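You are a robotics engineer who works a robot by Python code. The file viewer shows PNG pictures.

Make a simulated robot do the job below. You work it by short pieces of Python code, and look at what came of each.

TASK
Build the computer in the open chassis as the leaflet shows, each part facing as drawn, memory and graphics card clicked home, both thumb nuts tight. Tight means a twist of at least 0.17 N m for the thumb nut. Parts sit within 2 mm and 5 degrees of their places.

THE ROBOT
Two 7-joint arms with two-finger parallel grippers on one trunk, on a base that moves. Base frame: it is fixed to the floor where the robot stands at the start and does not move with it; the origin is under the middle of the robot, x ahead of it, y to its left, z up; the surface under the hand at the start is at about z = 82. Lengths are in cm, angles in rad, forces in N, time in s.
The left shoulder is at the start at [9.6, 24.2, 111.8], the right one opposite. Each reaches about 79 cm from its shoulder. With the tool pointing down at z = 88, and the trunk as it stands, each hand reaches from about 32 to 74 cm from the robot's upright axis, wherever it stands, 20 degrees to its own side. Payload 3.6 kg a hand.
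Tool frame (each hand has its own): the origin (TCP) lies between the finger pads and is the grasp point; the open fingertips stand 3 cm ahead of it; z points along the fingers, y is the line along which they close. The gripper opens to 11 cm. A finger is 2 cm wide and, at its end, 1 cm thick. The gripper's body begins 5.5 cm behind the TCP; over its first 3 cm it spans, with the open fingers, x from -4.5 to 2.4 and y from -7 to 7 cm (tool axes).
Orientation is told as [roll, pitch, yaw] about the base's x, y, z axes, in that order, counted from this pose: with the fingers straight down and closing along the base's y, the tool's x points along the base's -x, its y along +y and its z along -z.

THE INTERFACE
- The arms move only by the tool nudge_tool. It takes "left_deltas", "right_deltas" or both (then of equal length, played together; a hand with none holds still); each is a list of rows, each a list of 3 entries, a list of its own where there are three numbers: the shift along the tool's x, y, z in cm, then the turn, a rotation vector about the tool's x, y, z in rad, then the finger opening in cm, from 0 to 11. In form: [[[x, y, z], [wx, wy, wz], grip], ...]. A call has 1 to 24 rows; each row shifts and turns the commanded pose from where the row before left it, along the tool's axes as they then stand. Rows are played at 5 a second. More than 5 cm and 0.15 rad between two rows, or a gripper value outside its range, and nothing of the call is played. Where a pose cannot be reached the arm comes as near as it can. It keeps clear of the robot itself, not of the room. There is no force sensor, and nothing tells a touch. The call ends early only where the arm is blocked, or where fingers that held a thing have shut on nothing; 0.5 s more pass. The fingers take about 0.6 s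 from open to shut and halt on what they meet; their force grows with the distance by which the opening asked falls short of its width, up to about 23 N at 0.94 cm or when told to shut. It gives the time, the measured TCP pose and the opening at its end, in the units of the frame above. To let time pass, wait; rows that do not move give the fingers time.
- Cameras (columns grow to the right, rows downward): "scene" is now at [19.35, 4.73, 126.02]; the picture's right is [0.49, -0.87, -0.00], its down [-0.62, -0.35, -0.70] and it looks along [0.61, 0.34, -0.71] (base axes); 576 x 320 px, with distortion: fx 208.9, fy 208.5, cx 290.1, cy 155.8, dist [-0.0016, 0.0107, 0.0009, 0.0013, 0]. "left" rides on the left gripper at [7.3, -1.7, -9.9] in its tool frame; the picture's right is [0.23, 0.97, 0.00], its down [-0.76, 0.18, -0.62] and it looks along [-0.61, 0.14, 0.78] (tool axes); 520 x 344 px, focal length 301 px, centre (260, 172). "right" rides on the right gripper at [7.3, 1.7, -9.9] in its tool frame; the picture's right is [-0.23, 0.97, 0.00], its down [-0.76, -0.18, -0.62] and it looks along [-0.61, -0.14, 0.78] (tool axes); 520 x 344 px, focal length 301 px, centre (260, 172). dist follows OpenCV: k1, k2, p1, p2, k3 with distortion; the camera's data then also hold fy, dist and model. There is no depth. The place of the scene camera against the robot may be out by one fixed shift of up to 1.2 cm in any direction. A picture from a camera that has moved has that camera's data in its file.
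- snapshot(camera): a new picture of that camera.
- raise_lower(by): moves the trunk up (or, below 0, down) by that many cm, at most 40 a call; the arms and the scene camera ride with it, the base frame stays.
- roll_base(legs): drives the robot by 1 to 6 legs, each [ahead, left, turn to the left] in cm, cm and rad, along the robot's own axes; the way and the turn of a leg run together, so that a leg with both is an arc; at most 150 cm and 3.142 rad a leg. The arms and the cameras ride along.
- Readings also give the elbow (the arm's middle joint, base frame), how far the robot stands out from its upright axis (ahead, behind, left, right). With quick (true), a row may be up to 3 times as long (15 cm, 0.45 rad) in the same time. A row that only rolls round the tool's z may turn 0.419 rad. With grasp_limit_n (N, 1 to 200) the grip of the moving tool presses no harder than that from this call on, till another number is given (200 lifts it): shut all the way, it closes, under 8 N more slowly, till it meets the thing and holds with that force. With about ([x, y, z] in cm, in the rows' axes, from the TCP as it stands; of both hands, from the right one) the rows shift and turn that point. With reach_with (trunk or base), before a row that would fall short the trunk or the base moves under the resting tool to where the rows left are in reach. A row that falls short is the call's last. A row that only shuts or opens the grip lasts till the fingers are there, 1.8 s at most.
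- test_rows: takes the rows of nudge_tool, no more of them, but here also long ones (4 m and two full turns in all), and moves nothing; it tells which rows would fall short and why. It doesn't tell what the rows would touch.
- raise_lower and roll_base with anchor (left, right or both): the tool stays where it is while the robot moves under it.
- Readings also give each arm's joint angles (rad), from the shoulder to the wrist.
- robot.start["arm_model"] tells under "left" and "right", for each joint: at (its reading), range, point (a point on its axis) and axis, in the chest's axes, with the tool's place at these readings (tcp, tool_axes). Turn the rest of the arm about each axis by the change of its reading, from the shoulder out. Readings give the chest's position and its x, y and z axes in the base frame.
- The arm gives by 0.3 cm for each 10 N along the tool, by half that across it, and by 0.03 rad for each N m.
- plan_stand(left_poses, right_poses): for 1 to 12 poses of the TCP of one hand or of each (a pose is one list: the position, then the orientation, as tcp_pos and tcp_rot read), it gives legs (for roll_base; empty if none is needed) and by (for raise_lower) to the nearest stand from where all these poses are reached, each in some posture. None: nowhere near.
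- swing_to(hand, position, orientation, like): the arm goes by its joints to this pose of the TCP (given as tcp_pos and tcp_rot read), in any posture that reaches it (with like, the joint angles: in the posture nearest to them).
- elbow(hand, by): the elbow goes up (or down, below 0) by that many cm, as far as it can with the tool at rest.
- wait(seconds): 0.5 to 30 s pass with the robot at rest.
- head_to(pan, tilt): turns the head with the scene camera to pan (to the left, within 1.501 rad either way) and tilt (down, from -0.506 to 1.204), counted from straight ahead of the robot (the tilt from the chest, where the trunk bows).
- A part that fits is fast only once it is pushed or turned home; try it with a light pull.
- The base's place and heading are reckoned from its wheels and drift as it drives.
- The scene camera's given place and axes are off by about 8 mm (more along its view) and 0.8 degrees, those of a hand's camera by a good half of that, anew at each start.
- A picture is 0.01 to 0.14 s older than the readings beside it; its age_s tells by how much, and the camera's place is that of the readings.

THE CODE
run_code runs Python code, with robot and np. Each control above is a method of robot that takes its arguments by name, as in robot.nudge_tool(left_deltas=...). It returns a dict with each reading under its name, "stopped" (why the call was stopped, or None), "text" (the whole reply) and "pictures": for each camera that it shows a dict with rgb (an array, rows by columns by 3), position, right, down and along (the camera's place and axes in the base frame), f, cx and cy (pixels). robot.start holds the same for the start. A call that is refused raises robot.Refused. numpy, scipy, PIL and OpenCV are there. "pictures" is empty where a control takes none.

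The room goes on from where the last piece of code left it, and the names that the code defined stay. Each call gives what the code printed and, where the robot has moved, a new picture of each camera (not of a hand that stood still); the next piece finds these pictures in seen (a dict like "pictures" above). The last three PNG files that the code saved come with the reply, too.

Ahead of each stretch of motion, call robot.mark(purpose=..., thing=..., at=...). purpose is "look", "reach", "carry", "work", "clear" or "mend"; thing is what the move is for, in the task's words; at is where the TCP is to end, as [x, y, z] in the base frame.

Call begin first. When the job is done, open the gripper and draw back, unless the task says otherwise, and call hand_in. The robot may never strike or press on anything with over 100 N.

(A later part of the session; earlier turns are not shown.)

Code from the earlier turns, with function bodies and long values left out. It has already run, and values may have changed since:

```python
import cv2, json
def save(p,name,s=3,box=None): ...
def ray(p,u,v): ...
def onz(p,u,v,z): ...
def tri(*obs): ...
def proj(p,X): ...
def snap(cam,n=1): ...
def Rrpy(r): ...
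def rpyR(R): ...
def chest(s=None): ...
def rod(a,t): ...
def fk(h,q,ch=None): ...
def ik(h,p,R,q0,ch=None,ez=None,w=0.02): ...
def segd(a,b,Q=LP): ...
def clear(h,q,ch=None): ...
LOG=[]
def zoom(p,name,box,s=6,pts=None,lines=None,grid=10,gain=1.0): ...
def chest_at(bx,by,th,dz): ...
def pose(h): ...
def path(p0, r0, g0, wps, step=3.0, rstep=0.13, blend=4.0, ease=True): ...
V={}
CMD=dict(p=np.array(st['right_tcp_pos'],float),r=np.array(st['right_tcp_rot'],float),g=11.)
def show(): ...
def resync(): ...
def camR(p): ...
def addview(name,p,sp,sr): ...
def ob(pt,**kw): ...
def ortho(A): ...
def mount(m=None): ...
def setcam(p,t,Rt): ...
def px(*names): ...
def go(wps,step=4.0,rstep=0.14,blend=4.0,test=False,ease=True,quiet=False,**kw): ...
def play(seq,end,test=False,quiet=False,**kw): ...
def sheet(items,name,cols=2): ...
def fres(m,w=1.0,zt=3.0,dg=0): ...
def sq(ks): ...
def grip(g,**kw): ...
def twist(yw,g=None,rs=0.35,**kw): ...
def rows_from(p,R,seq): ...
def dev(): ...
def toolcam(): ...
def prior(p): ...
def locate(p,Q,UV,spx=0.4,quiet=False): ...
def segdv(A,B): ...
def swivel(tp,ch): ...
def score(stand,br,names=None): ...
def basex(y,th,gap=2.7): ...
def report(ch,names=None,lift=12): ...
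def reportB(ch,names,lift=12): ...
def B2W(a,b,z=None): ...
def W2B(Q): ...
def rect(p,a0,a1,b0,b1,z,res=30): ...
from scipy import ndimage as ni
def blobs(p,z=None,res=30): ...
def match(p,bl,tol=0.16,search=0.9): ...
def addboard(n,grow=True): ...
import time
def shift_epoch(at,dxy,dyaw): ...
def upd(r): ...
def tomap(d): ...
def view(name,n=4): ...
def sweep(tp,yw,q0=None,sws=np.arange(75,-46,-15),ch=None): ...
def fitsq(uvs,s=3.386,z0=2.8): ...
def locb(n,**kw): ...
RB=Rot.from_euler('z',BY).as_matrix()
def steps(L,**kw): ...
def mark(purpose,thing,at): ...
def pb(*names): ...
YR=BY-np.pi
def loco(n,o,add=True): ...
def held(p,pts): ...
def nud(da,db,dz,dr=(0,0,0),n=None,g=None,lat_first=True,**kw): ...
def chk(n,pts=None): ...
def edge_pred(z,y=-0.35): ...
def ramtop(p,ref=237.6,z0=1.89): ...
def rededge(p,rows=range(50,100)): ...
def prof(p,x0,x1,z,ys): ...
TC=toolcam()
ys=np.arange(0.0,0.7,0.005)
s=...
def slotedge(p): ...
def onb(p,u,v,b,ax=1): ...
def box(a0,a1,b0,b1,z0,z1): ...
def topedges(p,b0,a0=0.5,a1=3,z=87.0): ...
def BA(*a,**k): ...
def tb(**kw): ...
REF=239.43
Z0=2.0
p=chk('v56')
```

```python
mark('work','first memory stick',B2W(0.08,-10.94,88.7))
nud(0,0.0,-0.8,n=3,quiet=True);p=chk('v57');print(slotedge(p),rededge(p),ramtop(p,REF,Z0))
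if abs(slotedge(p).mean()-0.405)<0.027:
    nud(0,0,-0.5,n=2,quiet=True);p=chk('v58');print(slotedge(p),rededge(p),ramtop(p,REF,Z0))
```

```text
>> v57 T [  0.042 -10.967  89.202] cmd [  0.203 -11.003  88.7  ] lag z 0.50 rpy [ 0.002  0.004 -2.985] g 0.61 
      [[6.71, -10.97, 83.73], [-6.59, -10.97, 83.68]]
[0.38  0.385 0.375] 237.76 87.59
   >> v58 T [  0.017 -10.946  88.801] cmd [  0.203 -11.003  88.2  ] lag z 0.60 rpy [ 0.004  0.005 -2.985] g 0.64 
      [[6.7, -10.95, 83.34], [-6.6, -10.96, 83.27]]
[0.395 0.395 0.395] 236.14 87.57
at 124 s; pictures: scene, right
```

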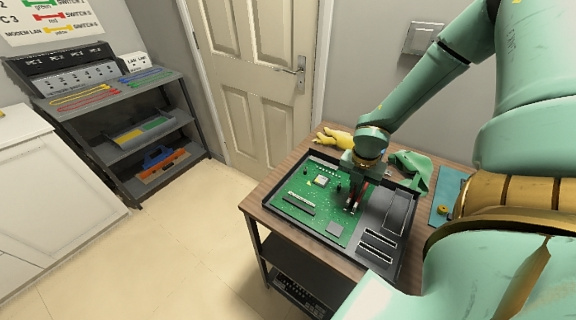

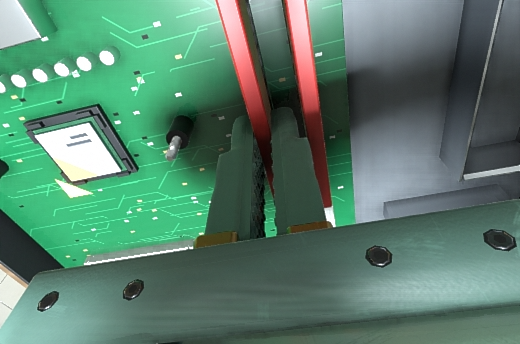

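```python
S8=tomap(snap('scene',8))
p0=CMD['p'].copy();r0=CMD['r'].copy()
steps([(p0+RB@[-0.04,0.02,0.55],r0,0),(p0+RB@[-0.04,0.02,0.6],r0,0),(p0+RB@[-0.04,0.02,0.6],r0,0)]+[(p0+RB@[-0.08,0.04,z],r0,0) for z in(1.0,1.4,1.8)],grasp_limit_n=2,quiet=True)
p=chk('v59');print(slotedge(p),rededge(p),ramtop(p,REF,Z0))
S9=tomap(snap('scene',8))
sheet([(S8,(335,180,375,222),16,dict(gain=1.8)),(S9,(335,180,375,222),16,dict(gain=1.8))],'a.png')
```

```text
>> v59 T [  0.023 -11.043  90.045] cmd [  0.123 -10.963  90.   ] lag z 0.04 rpy [ 0.004  0.002 -2.985] g 0.62 
      [[6.69, -11.06, 84.56], [-6.61, -11.05, 84.53]]
[0.31 0.31 0.31] 235.85 88.88
at 126 s; pictures: scene, right, a.png
```

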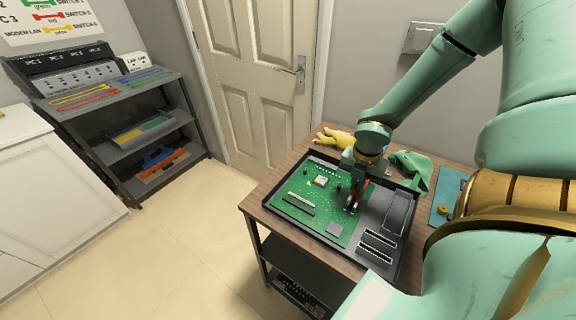

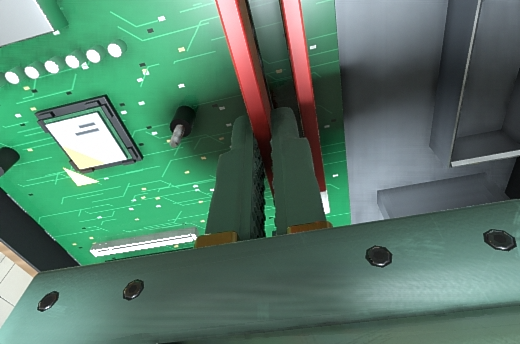

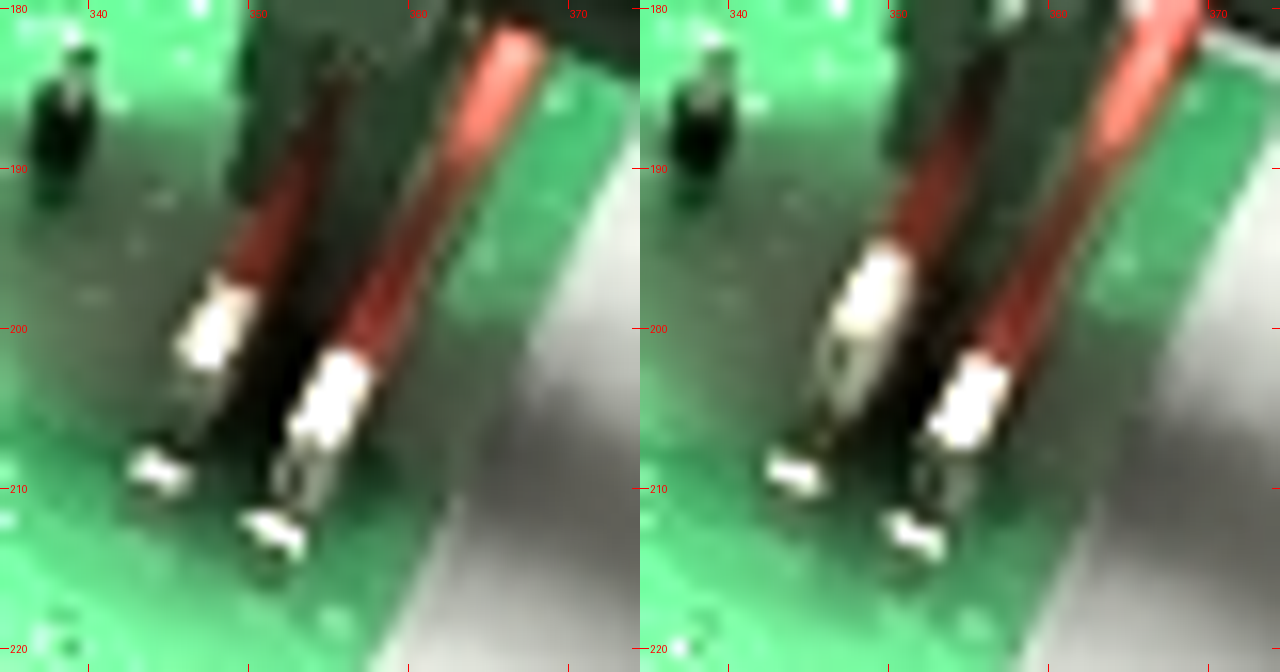

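```python
ys2=np.arange(-0.8,0.8,0.004)
def stick(p,z):
    o=[]
    for x0,x1 in((4.8,5.8),(3.5,4.5),(2.2,3.2)):
        g=prof(p,x0,x1,z,ys2);s=g[:,0]-g[:,1]*0.6;d=np.gradient(s);d[ys2>0]=0;w=np.clip(d-0.5*d.max(),0,None);o.append((ys2*w).sum()/w.sum())
    return np.round(o,3)
for n in('v21','v22','v23','v25','v32','v33','v34','v36','v37','v38','v39','v40','v50','v52','v53','v54','v55','v57','v58','v59'):
    y=stick(V[n],1.9);zz=1.9+(y+0.37)*11.57/1.83;print(n,y,'top z',(V[n]['T'][2]-zz).round(2))
def vprof(p,b,a0,a1,zs):
    A,Z=np.meshgrid(np.linspace(a0,a1,50),zs,indexing='ij');uv=proj(p,B2W(A,np.full_like(A,b),Z).reshape(-1,3)).reshape(A.shape+(2,)).astype(np.float32)
    return cv2.remap(p['rgb'].astype(np.float32),uv[...,0],uv[...,1],cv2.INTER_CUBIC).mean(0)
zs=np.arange(83.1,85.3,0.1);print(zs.round(1))
for n,b,a0,a1 in(('v39',-11.35,3,5),('v34',-11.35,3,5),('v41',-13.55,3,6),('v16',-11.35,-3,-1),('v1',-10.53,0,5),('v0',-10.53,0,5)):print(n,vprof(V[n],b,a0,a1,zs)[:,0].round(0).astype(int))
```

```text
v21 [-0.406 -0.391 -0.387] top z [88.23 88.14 88.11]
v22 [-0.411 -0.394 -0.388] top z [87.87 87.77 87.73]
v23 [-0.412 -0.395 -0.39 ] top z [87.45 87.34 87.31]
v25 [-0.485 -0.475 -0.474] top z [87.21 87.14 87.14]
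v32 [-0.384 -0.371 -0.37 ] top z [88.25 88.17 88.16]
v33 [-0.385 -0.37  -0.366] top z [87.67 87.57 87.55]
v34 [-0.545 -0.535 -0.53 ] top z [87.69 87.63 87.6 ]
v36 [-0.549 -0.539 -0.537] top z [87.89 87.83 87.82]
v37 [-0.549 -0.539 -0.533] top z [87.73 87.67 87.63]
v38 [-0.55  -0.537 -0.532] top z [87.32 87.23 87.2 ]
v39 [-0.582 -0.57  -0.566] top z [87.32 87.25 87.22]
v40 [-0.482 -0.468 -0.467] top z [87.31 87.23 87.22]
v50 [-0.389 -0.377 -0.378] top z [87.3  87.22 87.23]
v52 [-0.362 -0.354 -0.355] top z [88.29 88.24 88.25]
v53 [-0.361 -0.352 -0.355] top z [88.12 88.07 88.08]
v54 [-0.381 -0.373 -0.37 ] top z [87.63 87.58 87.56]
v55 [-0.415 -0.407 -0.409] top z [87.55 87.49 87.51]
v57 [-0.429 -0.42  -0.416] top z [87.67 87.62 87.59]
v58 [-0.486 -0.478 -0.476] top z [87.63 87.58 87.57]
v59 [-0.498 -0.49  -0.486] top z [88.95 88.9  88.88]
[83.1 83.2 83.3 83.4 83.5 83.6 83.7 83.8 83.9 84.  84.1 84.2 84.3 84.4 84.5 84.6 84.7 84.8 84.9 85.  85.1 85.2 85.3]
v39 [123 125 106  71  38  24  22  24  27  42  73 103 112 113 107  85  63  58  61  63  63  64  65]
v34 [127 129 111  76  40  22  19  21  26  40  67  94 108 112 108  91  68  55  56  58  59  60  60]
v41 [67 69 58 45 42 44 47 47 49 59 74 81 78 72 71 73 76 78 79 82 84 83 84]
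v16 [ 71  66  57  47  36  27  22  22  29  42  57  74  90 101 108 108 103  94  80  66  55  50  53]
v1 [ 96  93  89  86  82  79  77  75  75  77  80  85  92 100 108 116 123 129 133 135 135 132 128]
v0 [ 98  96  94  92  91  90  90  90  92  94  97 101 106 110 114 118 121 123 124 124 123 120 117]
at 126 s; pictures: none, as the robot has not moved
```

```python
def lineb(p,b0,aa,z,w=0.25,ch=lambda g:g[:,1]-g[:,2],sg=1,ax=1):
    o=[]
    for a in aa:
        bs=np.arange(b0-w,b0+w,0.004);A,B=np.meshgrid(np.linspace(a-0.7,a+0.7,30),bs,indexing='ij');Q=B2W(A,B,z) if ax==1 else B2W(B,A,z)
        uv=proj(p,Q.reshape(-1,3)).reshape(A.shape+(2,)).astype(np.float32)
        d=sg*np.gradient(ch(cv2.remap(p['rgb'].astype(np.float32),uv[...,0],uv[...,1],cv2.INTER_CUBIC).mean(0)));d=ni.gaussian_filter1d(d,2);wt=np.clip(d-0.5*d.max(),0,None);o.append((bs*wt).sum()/wt.sum())
    o=np.array(o);k=np.polyfit(aa,o,1);return o.round(3),'slope %.4f at0 %.3f'%tuple(k)
for n,aa in(('v47',[5,3,1,-1,-3,-5,-7]),('v20',[3,1,-1,-3,-6,-9,-12]),('v21',[3,1,-1,-3,-6,-9]),('v59',[3,1,-1,-3,-6,-9]),('v46',[6,3,0,-3,-6,-9,-12])):print(n,*lineb(V[n],-15.39,aa,83.42,ch=lambda g:g[:,1]-g[:,0]))
G=lambda g:g[:,1]
print('slot1 -b edge v16',*lineb(V['v16'],-11.35,[6,0,-2,-4],83.42,ch=G,sg=-1))
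print('slot1 +b edge v16',*lineb(V['v16'],-10.53,[6,4,0,-2,-4,-5.5],84.1,ch=lambda g:g[:,1]-g[:,0]))
print('slot2 -b edge v20',*lineb(V['v20'],-13.55,[3.3,1.5,-1,-3,-5.5],84.1,ch=lambda g:g[:,1]-g[:,0],sg=-1))
print('slot2 -b edge v22',*lineb(V['v22'],-13.55,[3.5,1.5,-1,-3,-5.5],84.1,ch=lambda g:g[:,1]-g[:,0],sg=-1))
for n in('v46','v59','v58'):print('stick2 -b edge',n,*lineb(V[n],-13.49,[4.3,2,0,-2,-3.5],87.12,ch=lambda g:g[:,0]-g[:,1]))
for n in('v21','v22','v32','v37','v53','v57','v59'):
    p=V[n];zz=1.9+(stick(p,1.9).mean()+0.37)*11.57/1.83;o=[]
    for x0,x1 in((3,4.5),(-3.0,-2.0)):
        g=prof(p,x0,x1,zz,ys2);d=ni.gaussian_filter1d(np.gradient(g[:,0]-g[:,1]),2);d[(ys2>-0.2)|(ys2<-0.55)]=0;w=np.clip(d-0.5*d.max(),0,None);o.append((ys2*w).sum()/w.sum())
    print(n,np.round(o,3),'in-hand slope %.4f'%((o[0]-o[1])/6.25),'hand yaw %.4f'%rpyR(p['RT'])[2])
```

```text
v47 [-15.347 -15.344 -15.341 -15.345 -15.318 -15.341 -15.392] slope 0.0019 at0 -15.345
v20 [-15.345 -15.34  -15.353 -15.338 -15.321 -15.321 -15.323] slope -0.0020 at0 -15.342
v21 [-15.345 -15.344 -15.356 -15.337 -15.325 -15.323] slope -0.0023 at0 -15.344
v59 [-15.346 -15.352 -15.355 -15.329 -15.322 -15.324] slope -0.0027 at0 -15.345
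v46 [-15.341 -15.15  -15.165 -15.335 -15.316 -15.317 -15.322] slope 0.0051 at0 -15.263
slot1 -b edge v16 [-11.353 -11.355 -11.351 -11.345] slope -0.0007 at0 -11.351
slot1 +b edge v16 [-10.523 -10.536 -10.528 -10.528 -10.529 -10.528] slope -0.0000 at0 -10.529
slot2 -b edge v20 [-13.566 -13.56  -13.573 -13.565 -13.561] slope -0.0002 at0 -13.565
slot2 -b edge v22 [-13.566 -13.567 -13.564 -13.565 -13.563] slope -0.0003 at0 -13.565
stick2 -b edge v46 [-13.453 -13.469 -13.486 -13.492 -13.491] slope 0.0052 at0 -13.479
stick2 -b edge v59 [-13.484 -13.485 -13.488 -13.477 -13.469] slope -0.0018 at0 -13.480
stick2 -b edge v58 [-13.48  -13.478 -13.486 -13.471 -13.468] slope -0.0015 at0 -13.477
v21 [-0.361 -0.347] in-hand slope -0.0022 hand yaw -2.9834
v22 [-0.361 -0.344] in-hand slope -0.0026 hand yaw -2.9828
v32 [-0.364 -0.379] in-hand slope 0.0024 hand yaw -2.9851
v37 [-0.35 -0.36] in-hand slope 0.0015 hand yaw -2.9833
v53 [-0.361 -0.378] in-hand slope 0.0026 hand yaw -2.9868
v57 [-0.36  -0.371] in-hand slope 0.0018 hand yaw -2.9851
v59 [-0.354 -0.347] in-hand slope -0.0012 hand yaw -2.9855
at 126 s; pictures: none, as the robot has not moved
```

```python
mark('mend','first memory stick',B2W(0.08,-10.94,88.3))
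c=W2B(CMD['p']);nud(0.19-c[0],-10.972-c[1],88.65-c[2],n=5,quiet=True,grasp_limit_n=200);p=chk('v60');print(slotedge(p),rededge(p),ramtop(p,REF,Z0))
```

```text
>> v60 T [  0.013 -11.021  88.901] cmd [  0.19  -10.972  88.65 ] lag z 0.25 rpy [ 0.005  0.004 -2.986] g 0.62 
      [[6.69, -11.04, 83.43], [-6.61, -11.03, 83.37]]
[0.31 0.31 0.31] 235.86 87.73
at 127 s; pictures: scene, right
```

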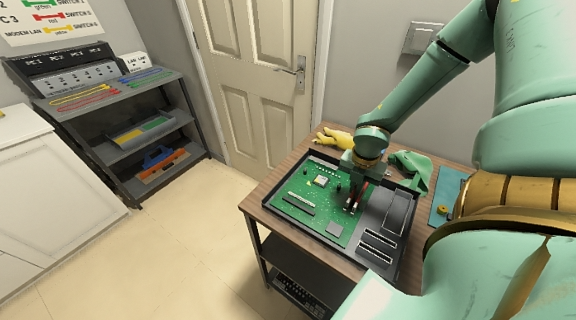

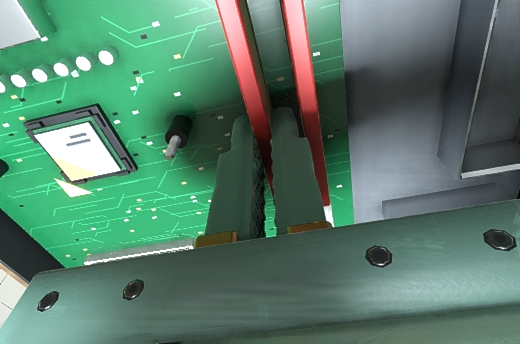

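```python
def slotedge(p):
    z=p['T'][2]-83.41;o=[]
    for x0,x1 in((4,5),(3,4),(2,3)):
        g=prof(p,x0,x1,z,ys);d=ni.gaussian_filter1d(np.gradient(g[:,1]),1.5);d[ys<0.29]=0;w=np.clip(d-0.7*d.max(),0,None);o.append((ys*w).sum()/w.sum())
    return np.round(o,3)
ends=np.array([[6.65,-0.008,4.7],[-6.65,-0.008,4.7]])
nud(0.02,0.095,-0.02,n=1,quiet=True);p=chk('v61');print(slotedge(p),ramtop(p,REF,Z0))
```

```text
>> v61 T [  0.015 -10.997  88.885] cmd [  0.21  -10.877  88.63 ] lag z 0.25 rpy [ 0.008  0.004 -2.987] g 0.62 
      [[6.68, -11.04, 84.21], [-6.62, -11.01, 84.16]]
[0.303 0.303 0.302] 87.73
at 127 s; pictures: scene
```

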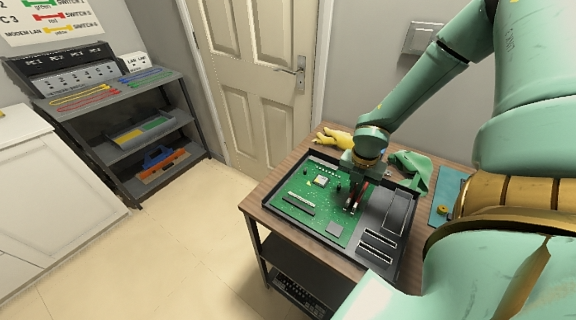

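```python
nud(0.0,0.02,0.17,dr=(-0.001,0,0.001),n=1,quiet=True);p=chk('v62');print(slotedge(p),ramtop(p,REF,Z0));show()
```

```text
>> v62 T [  0.016 -10.99   88.883] cmd [  0.21  -10.857  88.8  ] lag z 0.08 rpy [ 0.009  0.004 -2.986] g 0.62 
      [[6.69, -11.03, 84.21], [-6.61, -11.01, 84.16]]
[0.305 0.305 0.303] 87.74
t 127.9 stop None pos [43.18, 52.12, 88.87] rot [0.01, 0.004, -2.9879] g 0.62 | cmd [43.465 52.379 88.8  ] [ 0.002  0.001 -2.982] 
   q [-0.529, 2.155, -0.346, 2.072, -1.682, 0.518, 1.789] elb [46.57, 40.29, 133.66] {'upper': 25.4, 'fore': 22.3, 'hand': 23.9, 'cam': 25.1} [[1.396, -4.712]]
at 128 s; pictures: scene
```

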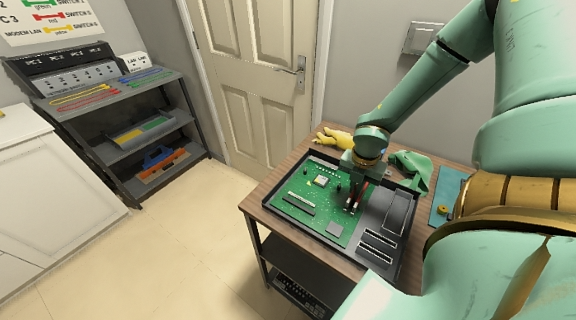

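```python
nud(-0.14,-0.02,0.1,n=1,quiet=True);p=chk('v63');print(slotedge(p),ramtop(p,REF,Z0))
```

```text
>> v63 T [  0.012 -10.995  88.881] cmd [  0.07  -10.877  88.9  ] lag z -0.02 rpy [ 0.007  0.004 -2.986] g 0.62 
      [[6.68, -11.03, 84.21], [-6.62, -11.01, 84.16]]
[0.306 0.305 0.304] 87.73
at 129 s; pictures: scene
```

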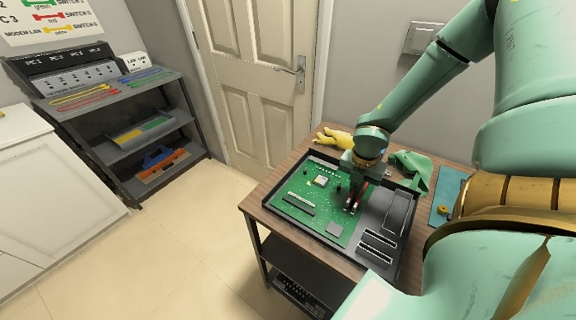

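```python
nud(0.05,-0.015,0.45,n=2,quiet=True);p=chk('v64');print(slotedge(p),ramtop(p,REF,Z0))
```

```text
>> v64 T [  0.021 -10.909  89.242] cmd [  0.12  -10.892  89.35 ] lag z -0.11 rpy [ 0.006  0.003 -2.984] g 0.62 
      [[6.68, -10.93, 84.56], [-6.62, -10.93, 84.52]]
[0.419 0.417 0.424] 88.09
at 129 s; pictures: scene, right
```

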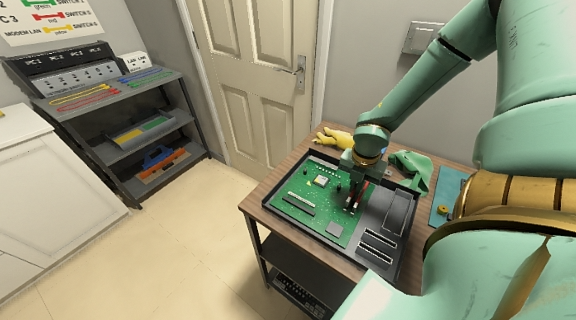

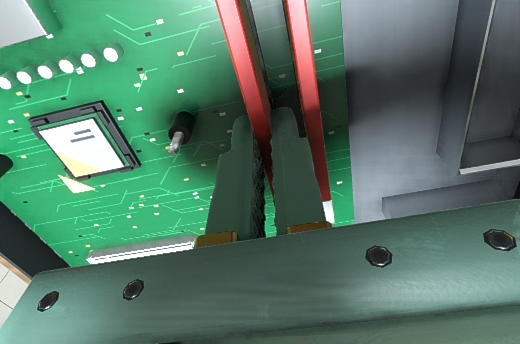

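```python
mark('work','first memory stick',B2W(0.08,-10.94,88.3))
nud(0,-0.015,-0.7,n=3,quiet=True);p=chk('v65');print(slotedge(p),ramtop(p,REF,Z0))
if abs(slotedge(p).mean()-0.413)<0.022:
    try:nud(0,-0.01,-1.1,n=2,quiet=True)
    except RuntimeError as e:print(e)
    p=chk('v66');print(slotedge(p),rededge(p),ramtop(p,REF,Z0))
```

```text
>> v65 T [  0.013 -10.873  88.918] cmd [  0.12  -10.907  88.65 ] lag z 0.27 rpy [ 0.003  0.005 -2.985] g 0.62 
      [[6.68, -10.88, 84.25], [-6.62, -10.88, 84.19]]
[0.477 0.476 0.48 ] 87.76
at 130 s; pictures: scene, right
```

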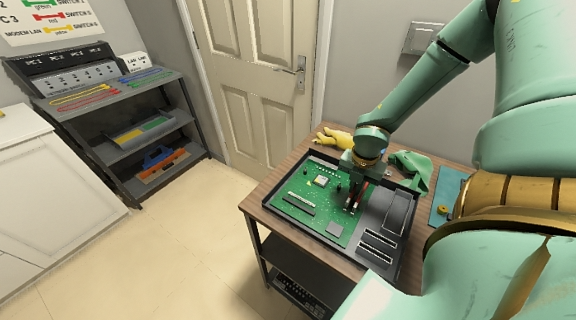

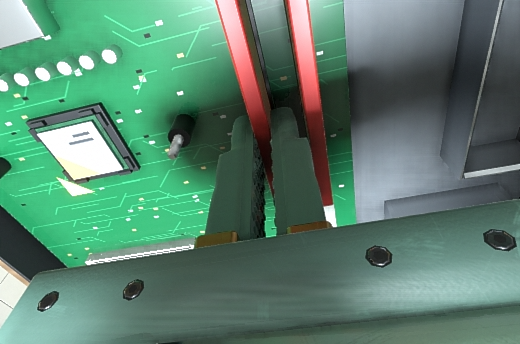

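```python
k=0
for db,dz in((-0.08,-0.05),(-0.04,-0.04),(-0.03,-0.03)):
    nud(0,db,dz,n=1,quiet=True);p=chk('w%d'%k);k+=1;e=slotedge(p).mean()-0.413;print(slotedge(p),ramtop(p,REF,Z0))
    if e<0.02:break
```

```text
>> w0 T [  0.012 -10.883  88.909] cmd [  0.12  -10.987  88.6  ] lag z 0.31 rpy [ 0.001  0.005 -2.985] g 0.62 
      [[6.68, -10.88, 84.24], [-6.62, -10.88, 84.18]]
[0.476 0.475 0.477] 87.75
   >> w1 T [  0.014 -10.891  88.911] cmd [  0.12  -11.027  88.56 ] lag z 0.35 rpy [-0.     0.004 -2.984] g 0.62 
      [[6.69, -10.88, 84.24], [-6.61, -10.88, 84.18]]
[0.474 0.475 0.475] 87.74
   >> w2 T [  0.013 -10.903  88.871] cmd [  0.12  -11.057  88.53 ] lag z 0.34 rpy [-0.002  0.005 -2.984] g 0.62 
      [[6.69, -10.88, 84.2], [-6.61, -10.89, 84.14]]
[0.471 0.47  0.47 ] 87.7
at 131 s; pictures: scene
```

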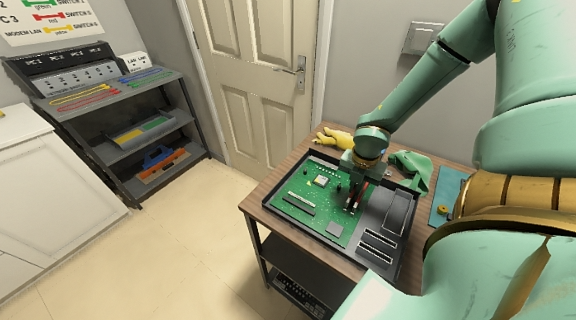

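```python
nud(0,-0.05,-0.25,n=2,quiet=True);p=chk('w3');print(slotedge(p),rededge(p),ramtop(p,REF,Z0))
```

```text
>> w3 T [  0.015 -10.912  88.822] cmd [  0.12  -11.107  88.28 ] lag z 0.54 rpy [-0.002  0.005 -2.984] g 0.62 
      [[6.69, -10.89, 84.15], [-6.61, -10.9, 84.09]]
[0.465 0.466 0.467] 235.88 87.65
at 132 s; pictures: scene
```

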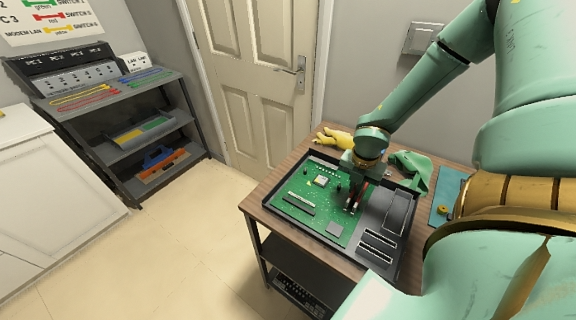

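```python
nud(0,-0.15,0.06,n=1,quiet=True);p=chk('w4');print(slotedge(p),rededge(p),ramtop(p,REF,Z0),topedges(p,-13.1,z=87.15))
```

```text
>> w4 T [  0.013 -10.931  88.814] cmd [  0.12  -11.257  88.34 ] lag z 0.47 rpy [-0.004  0.006 -2.983] g 0.62 
      [[6.69, -10.89, 84.15], [-6.61, -10.91, 84.08]]
[0.461 0.46  0.457] 235.88 87.64 (np.float64(-12.73), np.float64(-13.49), np.float64(-13.105))
at 132 s; pictures: scene
```

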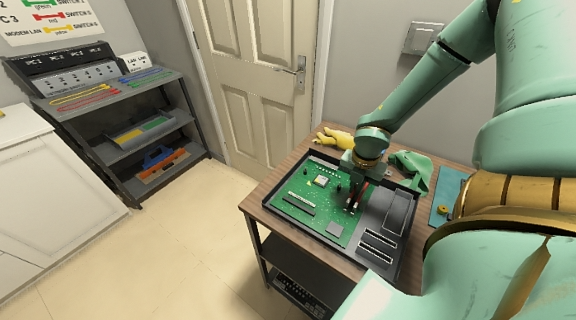

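```python
nud(0,0.0,0.25,n=1,quiet=True);p=chk('w5');print(slotedge(p),rededge(p),ramtop(p,REF,Z0),topedges(p,-13.1,z=87.15))
```

```text
>> w5 T [  0.015 -10.939  88.815] cmd [  0.12  -11.257  88.59 ] lag z 0.23 rpy [-0.005  0.005 -2.983] g 0.62 
      [[6.69, -10.9, 84.15], [-6.61, -10.91, 84.08]]
[0.458 0.457 0.456] 235.87 87.64 (np.float64(-12.73), np.float64(-13.49), np.float64(-13.108))
at 133 s; pictures: scene
```

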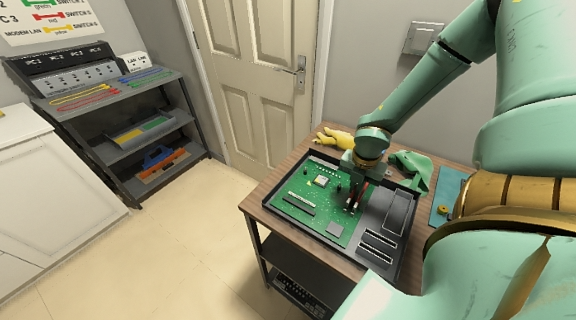

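```python
def redo(b,zup,zdn,n,a=0.13):
    r0=CMD['r'].copy();zs_=[(CMD['p'][2]+zup)/2,zup,zup]+list(np.linspace(zup,zdn,4)[1:])
    steps([(B2W(a,b,z),r0,0) for z in zs_],quiet=True);p=chk(n);print(slotedge(p),rededge(p),ramtop(p,REF,Z0));return p
mark('mend','first memory stick',B2W(0.08,-10.94,88.3))
p=redo(-10.975,89.45,88.6,'w6')
if abs(slotedge(p).mean()-0.415)<0.018:
    mark('work','first memory stick',B2W(0.08,-10.94,88.3))
    try:nud(0,-0.01,-0.85,n=2,quiet=True)
    except RuntimeError as e:print(e)
    p=chk('w7');print(slotedge(p),rededge(p),ramtop(p,REF,Z0))
```

```text
>> w6 T [  0.016 -10.992  88.903] cmd [  0.13  -10.975  88.6  ] lag z 0.30 rpy [ 0.003  0.004 -2.985] g 0.62 
      [[6.68, -11.0, 84.23], [-6.62, -11.0, 84.18]]
[0.351 0.349 0.352] 235.83 87.74
at 134 s; pictures: scene
```

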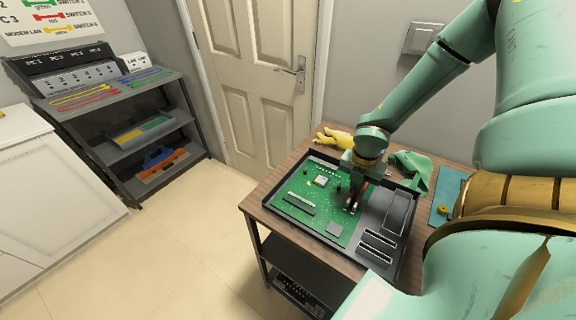

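```python
p=redo(-10.938,89.35,88.62,'w8')
if abs(slotedge(p).mean()-0.415)<0.02:
    mark('work','first memory stick',B2W(0.08,-10.94,88.3))
    try:nud(0,-0.01,-0.85,n=2,quiet=True)
    except RuntimeError as e:print(e)
    p=chk('w9');print(slotedge(p),rededge(p),ramtop(p,REF,Z0))
```

```text
>> w8 T [  0.017 -10.938  88.931] cmd [  0.13  -10.938  88.62 ] lag z 0.31 rpy [ 0.005  0.004 -2.985] g 0.62 
      [[6.69, -10.95, 84.26], [-6.61, -10.95, 84.21]]
[0.398 0.394 0.397] 235.85 87.76
   >> w9 T [ -0.038 -10.932  88.375] cmd [  0.13  -10.948  87.77 ] lag z 0.61 rpy [ 0.002  0.005 -2.985] g 0.63 
      [[6.64, -10.93, 83.71], [-6.66, -10.93, 83.64]]
[0.42  0.42  0.423] 234.08 87.62
at 137 s; pictures: scene, right
```

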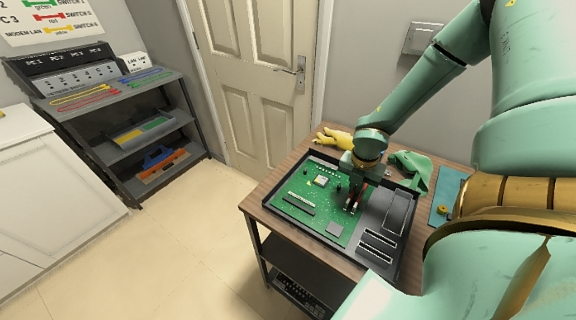

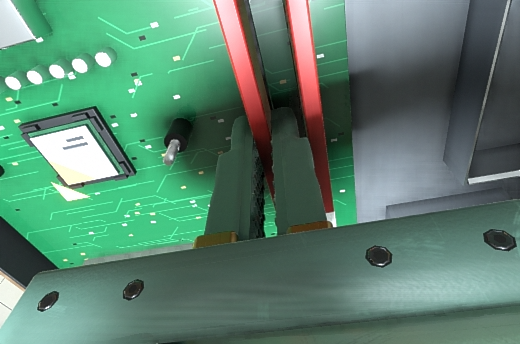

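```python
def opening(p):
    o=[]
    for sg in(-1,1):
        yy=sg*np.arange(1.45,2.1,0.003);Z,Yg=np.meshgrid(np.linspace(-3.4,-2.2,40),yy,indexing='ij');uv=proj(TC,np.stack([np.full_like(Z,0.97),Yg,Z],-1).reshape(-1,3)).reshape(Z.shape+(2,)).astype(np.float32)
        g=cv2.remap(p['rgb'].astype(np.float32),uv[...,0],uv[...,1],cv2.INTER_CUBIC).mean(0);d=ni.gaussian_filter1d(np.linalg.norm(np.gradient(g,axis=0),axis=1),3);w=np.clip(d-0.6*d.max(),0,None);o.append((yy*w).sum()/w.sum())
    return np.round(o,3),round(o[1]-o[0],3)
for n in('v20','v22','v23','v25','v26','v32','v33','v34','v36','v37','v38','v39','v40','v50','v51','v52','v53','v54','v57','v58','v59','v60','w3','w5','w8','w9'):print(n,V[n]['grip'],*opening(V[n]))
for a,b in zip(LOG,LOG[1:]):
    if abs(a['right_gripper_width']-b['right_gripper_width'])>0.4:print((a['right_gripper_width'],b['right_gripper_width'],round(b['time']-a['time'],1)),end=' ')
```

```text
v20 0.61 [-1.772  1.768] 3.54
v22 0.61 [-1.773  1.888] 3.661
v23 0.61 [-1.772  1.853] 3.625
v25 0.61 [-1.797  1.805] 3.602
v26 0.68 [-1.811  1.856] 3.667
v32 0.61 [-1.772  1.772] 3.544
v33 0.61 [-1.774  1.78 ] 3.555
v34 0.65 [-1.795  1.799] 3.594
v36 0.6 [-1.774  1.781] 3.555
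v37 0.6 [-1.774  1.779] 3.552
v38 0.6 [-1.774  1.779] 3.553
v39 0.61 [-1.783  1.783] 3.566
v40 0.65 [-1.803  1.81 ] 3.613
v50 0.63 [-1.781  1.997] 3.778
v51 0.58 [-1.776  2.048] 3.824
v52 0.58 [-1.78   1.776] 3.556
v53 0.58 [-1.779  1.814] 3.593
v54 0.63 [-1.79   2.069] 3.859
v57 0.61 [-1.777  2.028] 3.804
v58 0.64 [-1.784  1.973] 3.757
v59 0.62 [-1.778  1.775] 3.554
v60 0.62 [-1.778  1.966] 3.744
w3 0.62 [-1.776  1.906] 3.682
w5 0.62 [-1.777  1.919] 3.696
w8 0.62 [-1.777  1.977] 3.754
w9 0.63 [-1.794  1.857] 3.651
(11.0, 7.95, 2.7) (7.95, 6.79, 1.8) (6.79, 5.02, 2.9) (4.85, 3.73, 1.0) (3.7, 4.6, 0.7) (4.57, 3.17, 3.4) (3.17, 2.41, 1.4) (2.41, 0.61, 0.6) (0.68, 2.29, 1.2) (2.29, 0.61, 0.5) (0.65, 1.25, 1.4) (1.25, 8.53, 2.7) (8.53, 8.02, 1.4) (8.02, 5.58, 1.0) (5.58, 7.95, 0.7) (7.95, 5.45, 1.6) (5.45, 2.58, 1.5) (2.58, 1.45, 0.8) (1.45, 0.64, 1.2)
at 137 s; pictures: none, as the robot has not moved
```

```python
mark('mend','first memory stick',B2W(0.1,-9.2,90))
r0=np.array([0,0.002,YR])
go([(B2W(0.12,-10.94,92.3),r0,0),(B2W(0.12,-9.2,92.3),r0,0),(B2W(0.12,-9.2,87.75),r0,0)],step=1.3,blend=0.8,quiet=True)
ends=np.array([[6.65,-0.008,4.33],[-6.65,-0.008,4.33]]);p=chk('x0');print(rededge(p),stick(p,1.9))
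```

```text
>> x0 T [ 0.016 -9.307 87.77 ] cmd [ 0.12 -9.2  87.75] lag z 0.02 rpy [ 0.002  0.003 -2.986] g 0.61 
      [[6.68, -9.32, 83.46], [-6.62, -9.3, 83.42]]
234.01 [-0.567 -0.558 -0.557]
at 139 s; pictures: scene, right
```

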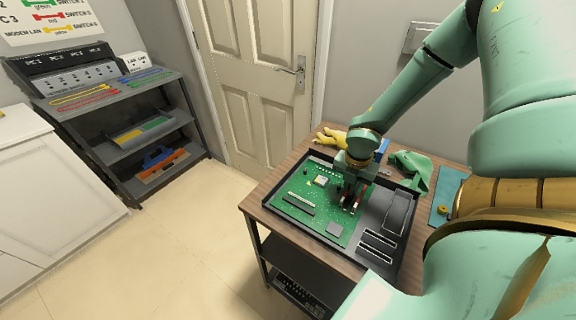

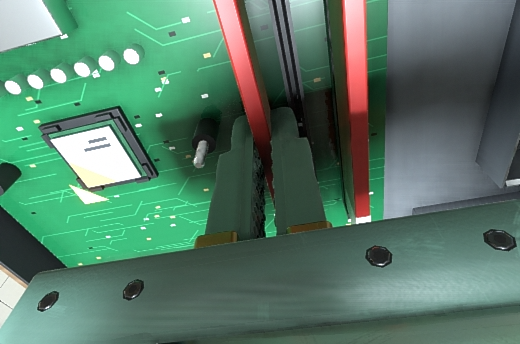

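```python
p0=CMD['p']+[0,0,-0.15];r0=CMD['r'].copy()
steps([(p0,r0,0),(p0,r0,1.4),(p0+[0,0,0.6],r0,1.4),(p0+[0,0,1.3],r0,1.4),(p0+[0,0,1.85],r0,1.4)],quiet=True)
p=chk('x1')
sheet([('x0',(200,0,330,240),5,dict(gain=1.4)),('x1',(200,0,330,240),5,dict(gain=1.4))],'a.png',2)
```

```text
>> x1 T [ 0.072 -9.313 89.355] cmd [ 0.12 -9.2  89.45] lag z -0.10 rpy [ 0.004  0.003 -2.986] g 1.41 
      [[6.74, -9.33, 85.05], [-6.56, -9.31, 85.0]]
at 141 s; pictures: scene, right, a.png
```

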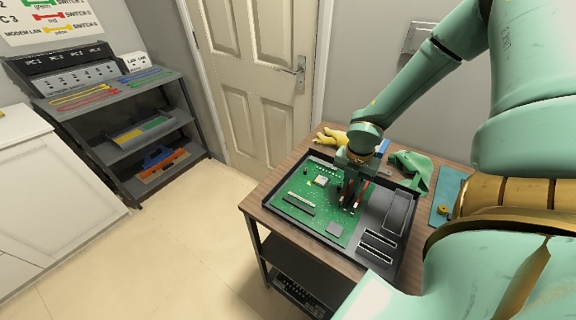

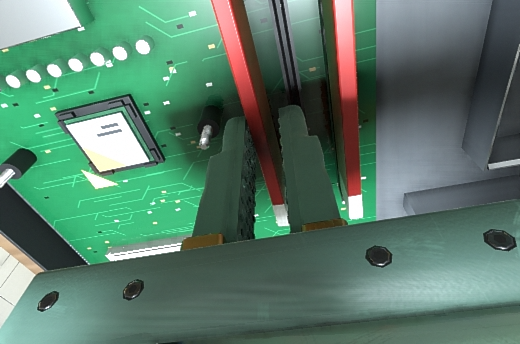

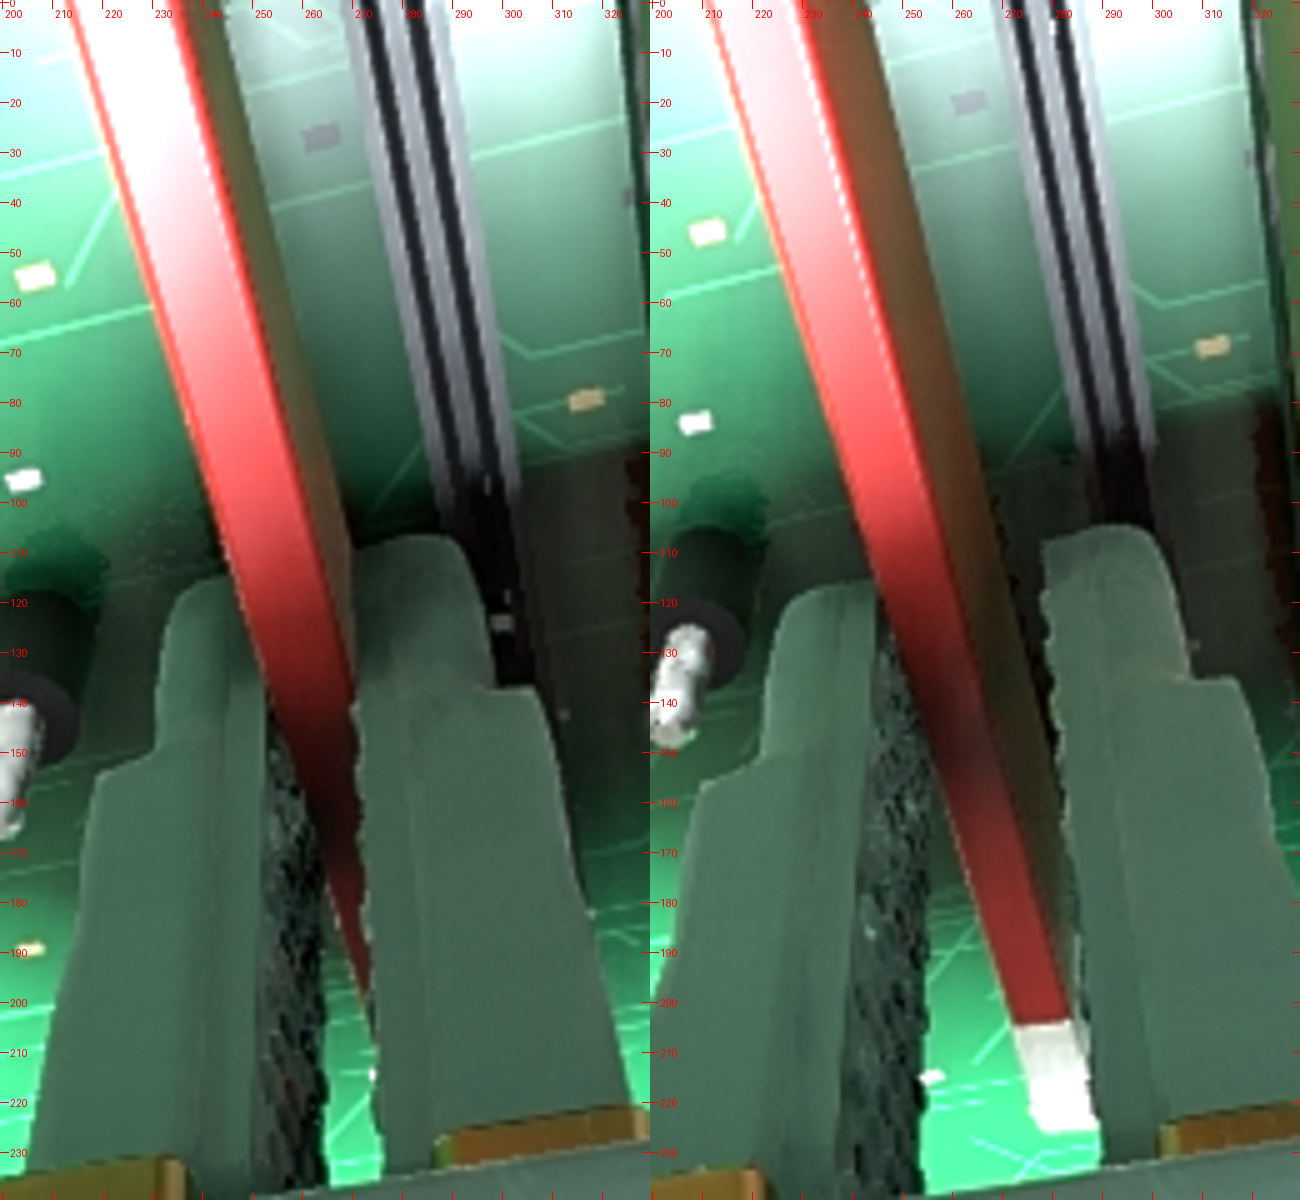

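```python
print('white edge',W2B(onz(p,278,204.2,86.95)),'end',W2B(onz(p,282.7,225.5,86.95)))
def wedge(p,b,z):
    aa=np.arange(-5.2,-3.7,0.004);B,A=np.meshgrid(np.linspace(b-0.2,b+0.2,15),aa,indexing='ij');uv=proj(p,B2W(A,B,z).reshape(-1,3)).reshape(A.shape+(2,)).astype(np.float32)
    d=-ni.gaussian_filter1d(np.gradient(cv2.remap(p['rgb'].astype(np.float32),uv[...,0],uv[...,1],cv2.INTER_CUBIC).mean(0)[:,1]),3);w=np.clip(d-0.5*d.max(),0,None);return round((aa*w).sum()/w.sum(),3)
print('second stick white edge',[wedge(V[n],-13.14,87.16) for n in('x1','x0','v59','v46','v43')],'this',wedge(p,-8.98,86.95),'first seated',[wedge(V[n],-10.45,87.13) for n in('v46','v47','v43')])
p0=CMD['p']+[0,0,0.27]
steps([(p0,r0,1.4),(p0,r0,0)],quiet=True)
p=chk('x2');print(rededge(p),stick(p,1.9),opening(p))
```

```text
white edge [-4.425 -8.963 86.95 ] end [-6.24  -8.885 86.95 ]
second stick white edge [np.float64(-4.514), np.float64(-4.535), np.float64(-4.541), np.float64(-4.462), np.float64(-4.473)] this -4.439 first seated [np.float64(-4.395), np.float64(-4.457), np.float64(-4.452)]
   >> x2 T [ 0.01  -9.341 89.669] cmd [ 0.12 -9.2  89.72] lag z -0.05 rpy [ 0.003  0.003 -2.986] g 0.59 
      [[6.67, -9.36, 85.36], [-6.63, -9.34, 85.32]]
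241.14 [-0.278 -0.264 -0.264] (array([-1.777,  1.775]), np.float64(3.553))
at 142 s; pictures: scene, right
```

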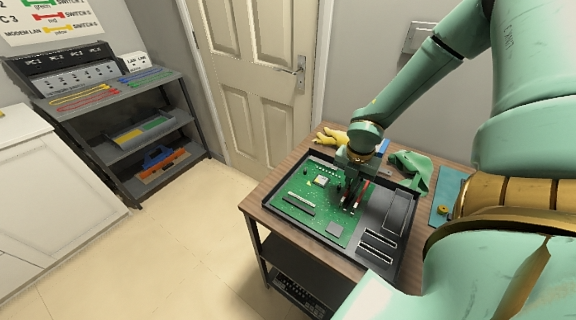

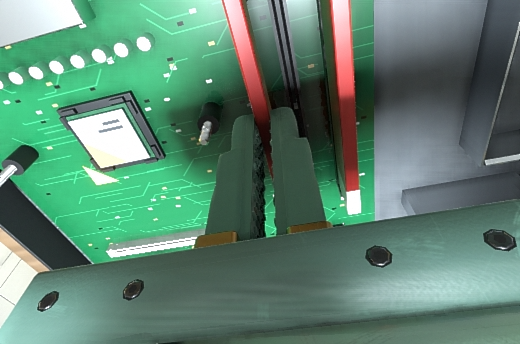

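```python
REF=241.14;Z0=2.71;ends=np.array([[6.65+0.09,-0.008,6.25],[-6.65+0.09,-0.008,6.25]])
mark('carry','first memory stick',B2W(0.0,-10.94,90.3))
go([(B2W(0.07,-9.2,92.5),r0,0),(B2W(0.07,-10.93,92.5),r0,0),(B2W(0.07,-10.93,91.6),r0,0)],step=1.0,blend=0.6,quiet=True)
p=chk('x3');print(slotedge(p),rededge(p),ramtop(p,REF,Z0))
```

```text
>> x3 T [ -0.023 -11.091  91.629] cmd [  0.07 -10.93  91.6 ] lag z 0.03 rpy [ 0.005  0.003 -2.986] g 0.59 
      [[6.73, -11.12, 85.4], [-6.57, -11.1, 85.36]]
[0.508 0.546 0.621] 241.14 88.92
at 143 s; pictures: scene, right
```

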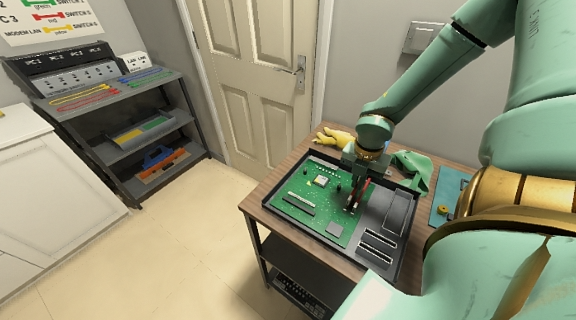

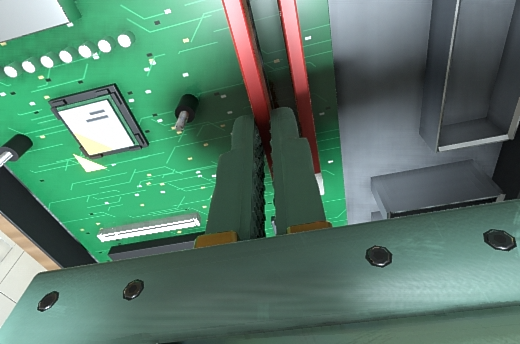

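```python
import inspect
show()
print(CMD)
```

```text
t 143.3 stop None pos [43.31, 52.2, 91.57] rot [0.005, 0.002, -2.9859] g 0.59 | cmd [43.338 52.285 91.6  ] [ 0.     0.002 -2.985] 
   q [-0.393, 2.194, -0.426, 2.121, -1.597, 0.545, 1.703] elb [45.92, 38.87, 136.06] {'upper': 26.5, 'fore': 23.0, 'hand': 23.7, 'cam': 24.2} [[1.396, -4.712]]
{'p': array([43.338, 52.285, 91.6  ]), 'r': array([ 0.   ,  0.002, -2.985]), 'g': 0}
at 143 s; pictures: none, as the robot has not moved
```

```python
view('x4');p=chk('x4');print(slotedge(p))
from PIL import Image
Image.fromarray(p['rgb']).resize((1040,688),Image.LANCZOS).save('a.png')
s=robot.snapshot(camera='scene')['pictures']['scene']
Image.fromarray(s['rgb']).resize((1152,640),Image.LANCZOS).save('b.png')
import time;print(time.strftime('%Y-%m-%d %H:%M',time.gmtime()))
```

```text
>> x4 T [ -0.023 -11.09   91.627] cmd [  0.07 -10.93  91.6 ] lag z 0.03 rpy [ 0.004  0.003 -2.986] g 0.59 
      [[6.73, -11.12, 85.4], [-6.57, -11.1, 85.36]]
[0.518 0.545 0.623]
Traceback (most recent call last):
  File "code113", line 3, in <module>
    Image.fromarray(p['rgb']).resize((1040,688),Image.LANCZOS).save('a.png')
    ~~~~~~~~~~~~~~~^^^^^^^^^^
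TypeError: Cannot handle this data type: (1, 1, 3), <f8
at 143 s; pictures: none, as the robot has not moved
```

```python
def sv(p,name,s=2,gain=1.0):
    a=np.clip(np.asarray(p['rgb'],float)*gain,0,255).astype(np.uint8);im=Image.fromarray(a);im.resize((im.width*s,im.height*s),Image.LANCZOS).save(name)
sv(p,'a.png')
s=robot.snapshot(camera='scene')['pictures']['scene'];sv(s,'b.png')
```

```text
at 143 s; pictures: a.png, b.png
```

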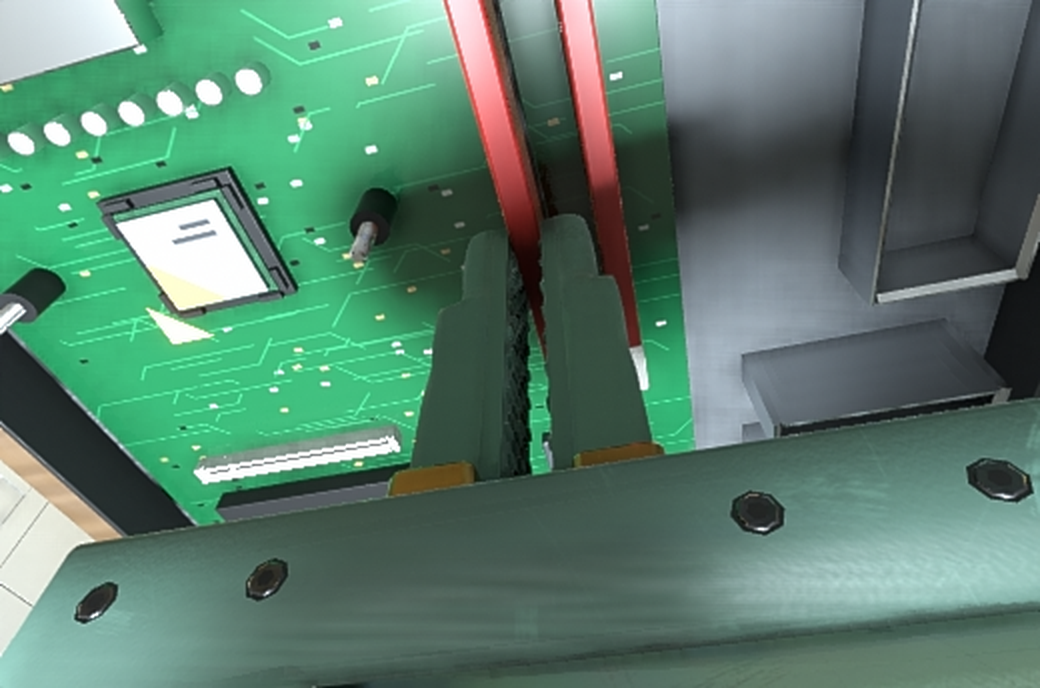

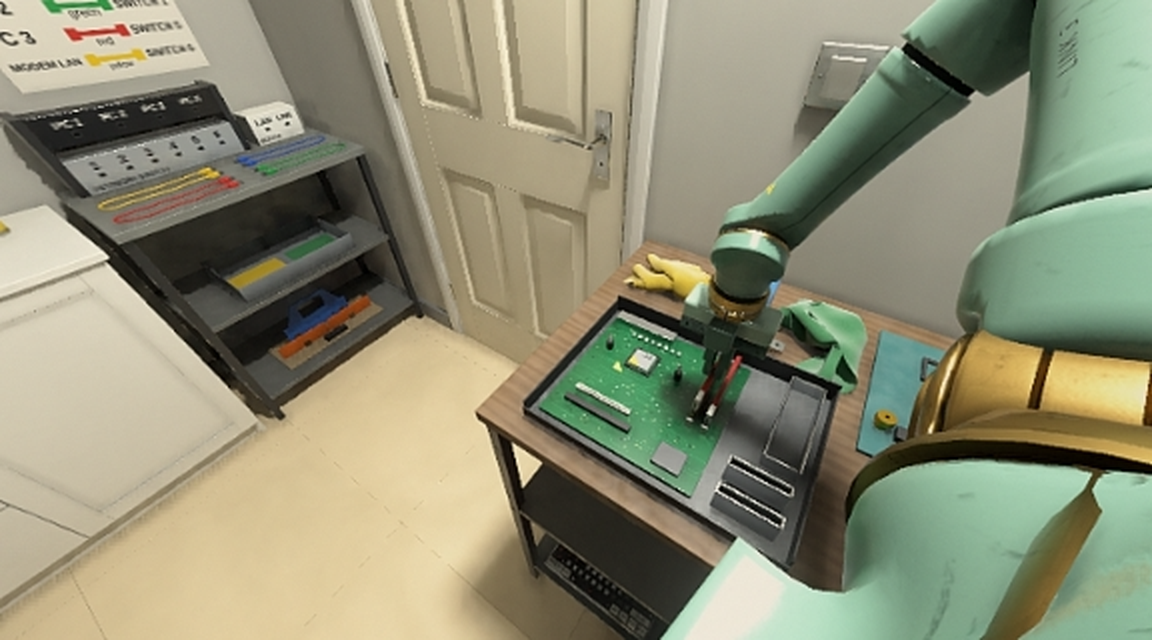

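```python
mark('carry','memory stick',B2W(0.05,-10.94,89.85))
nud(0,0.13,-0.9,n=2)
p=chk('x5');print(slotedge(p),ramtop(p,REF,Z0))
```

```text
t 144.1 stop None pos [43.06, 52.16, 90.69] rot [0.002, 0.001, -2.9849] g 0.59 | cmd [43.318 52.414 90.7  ] [ 0.     0.002 -2.985] 
   q [-0.431, 2.18, -0.401, 2.105, -1.621, 0.536, 1.726] elb [46.1, 39.01, 135.65] {'upper': 26.2, 'fore': 22.8, 'hand': 23.8, 'cam': 24.6} [[1.396, -4.712]]
   >> x5 T [ -0.096 -10.957  90.808] cmd [  0.07 -10.8   90.7 ] lag z 0.11 rpy [ 0.002  0.001 -2.985] g 0.59 
      [[6.65, -10.97, 84.56], [-6.65, -10.95, 84.55]]
[0.383 0.383 0.389] 88.15
at 144 s; pictures: scene, right
```

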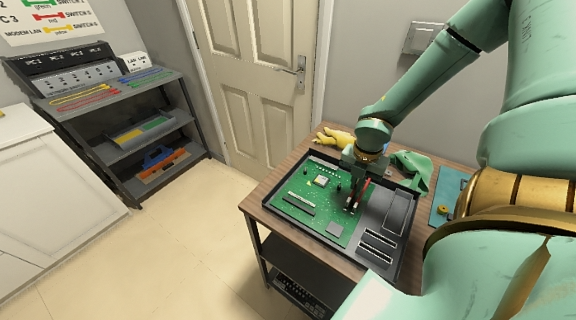

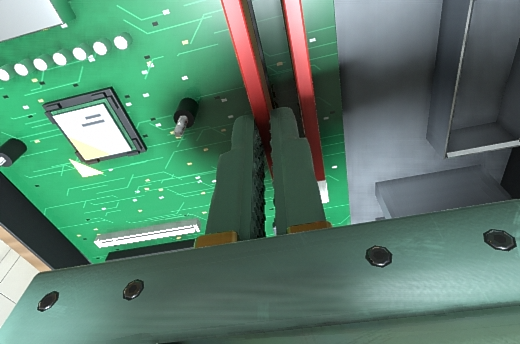

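```python
mark('work','memory stick',B2W(0.05,-10.94,89.85))
nud(0.05,-0.02,-0.9,n=2)
p=chk('x6');print(slotedge(p),ramtop(p,REF,Z0),rededge(p))
```

```text
t 144.8 stop None pos [43.14, 52.25, 90.17] rot [0.002, 0.003, -2.9839] g 0.59 | cmd [43.37  52.402 89.8  ] [ 0.     0.002 -2.985] 
   q [-0.464, 2.169, -0.38, 2.094, -1.646, 0.531, 1.751] elb [46.84, 39.32, 135.05] {'upper': 25.9, 'fore': 22.6, 'hand': 23.8, 'cam': 24.7} [[1.396, -4.712]]
   >> x6 T [ -0.111 -10.936  90.232] cmd [  0.12 -10.82  89.8 ] lag z 0.43 rpy [ 0.002  0.003 -2.985] g 0.59 
      [[6.65, -10.94, 84.01], [-6.65, -10.94, 83.96]]
[0.411 0.409 0.413] 87.59 240.87
at 145 s; pictures: scene, right
```

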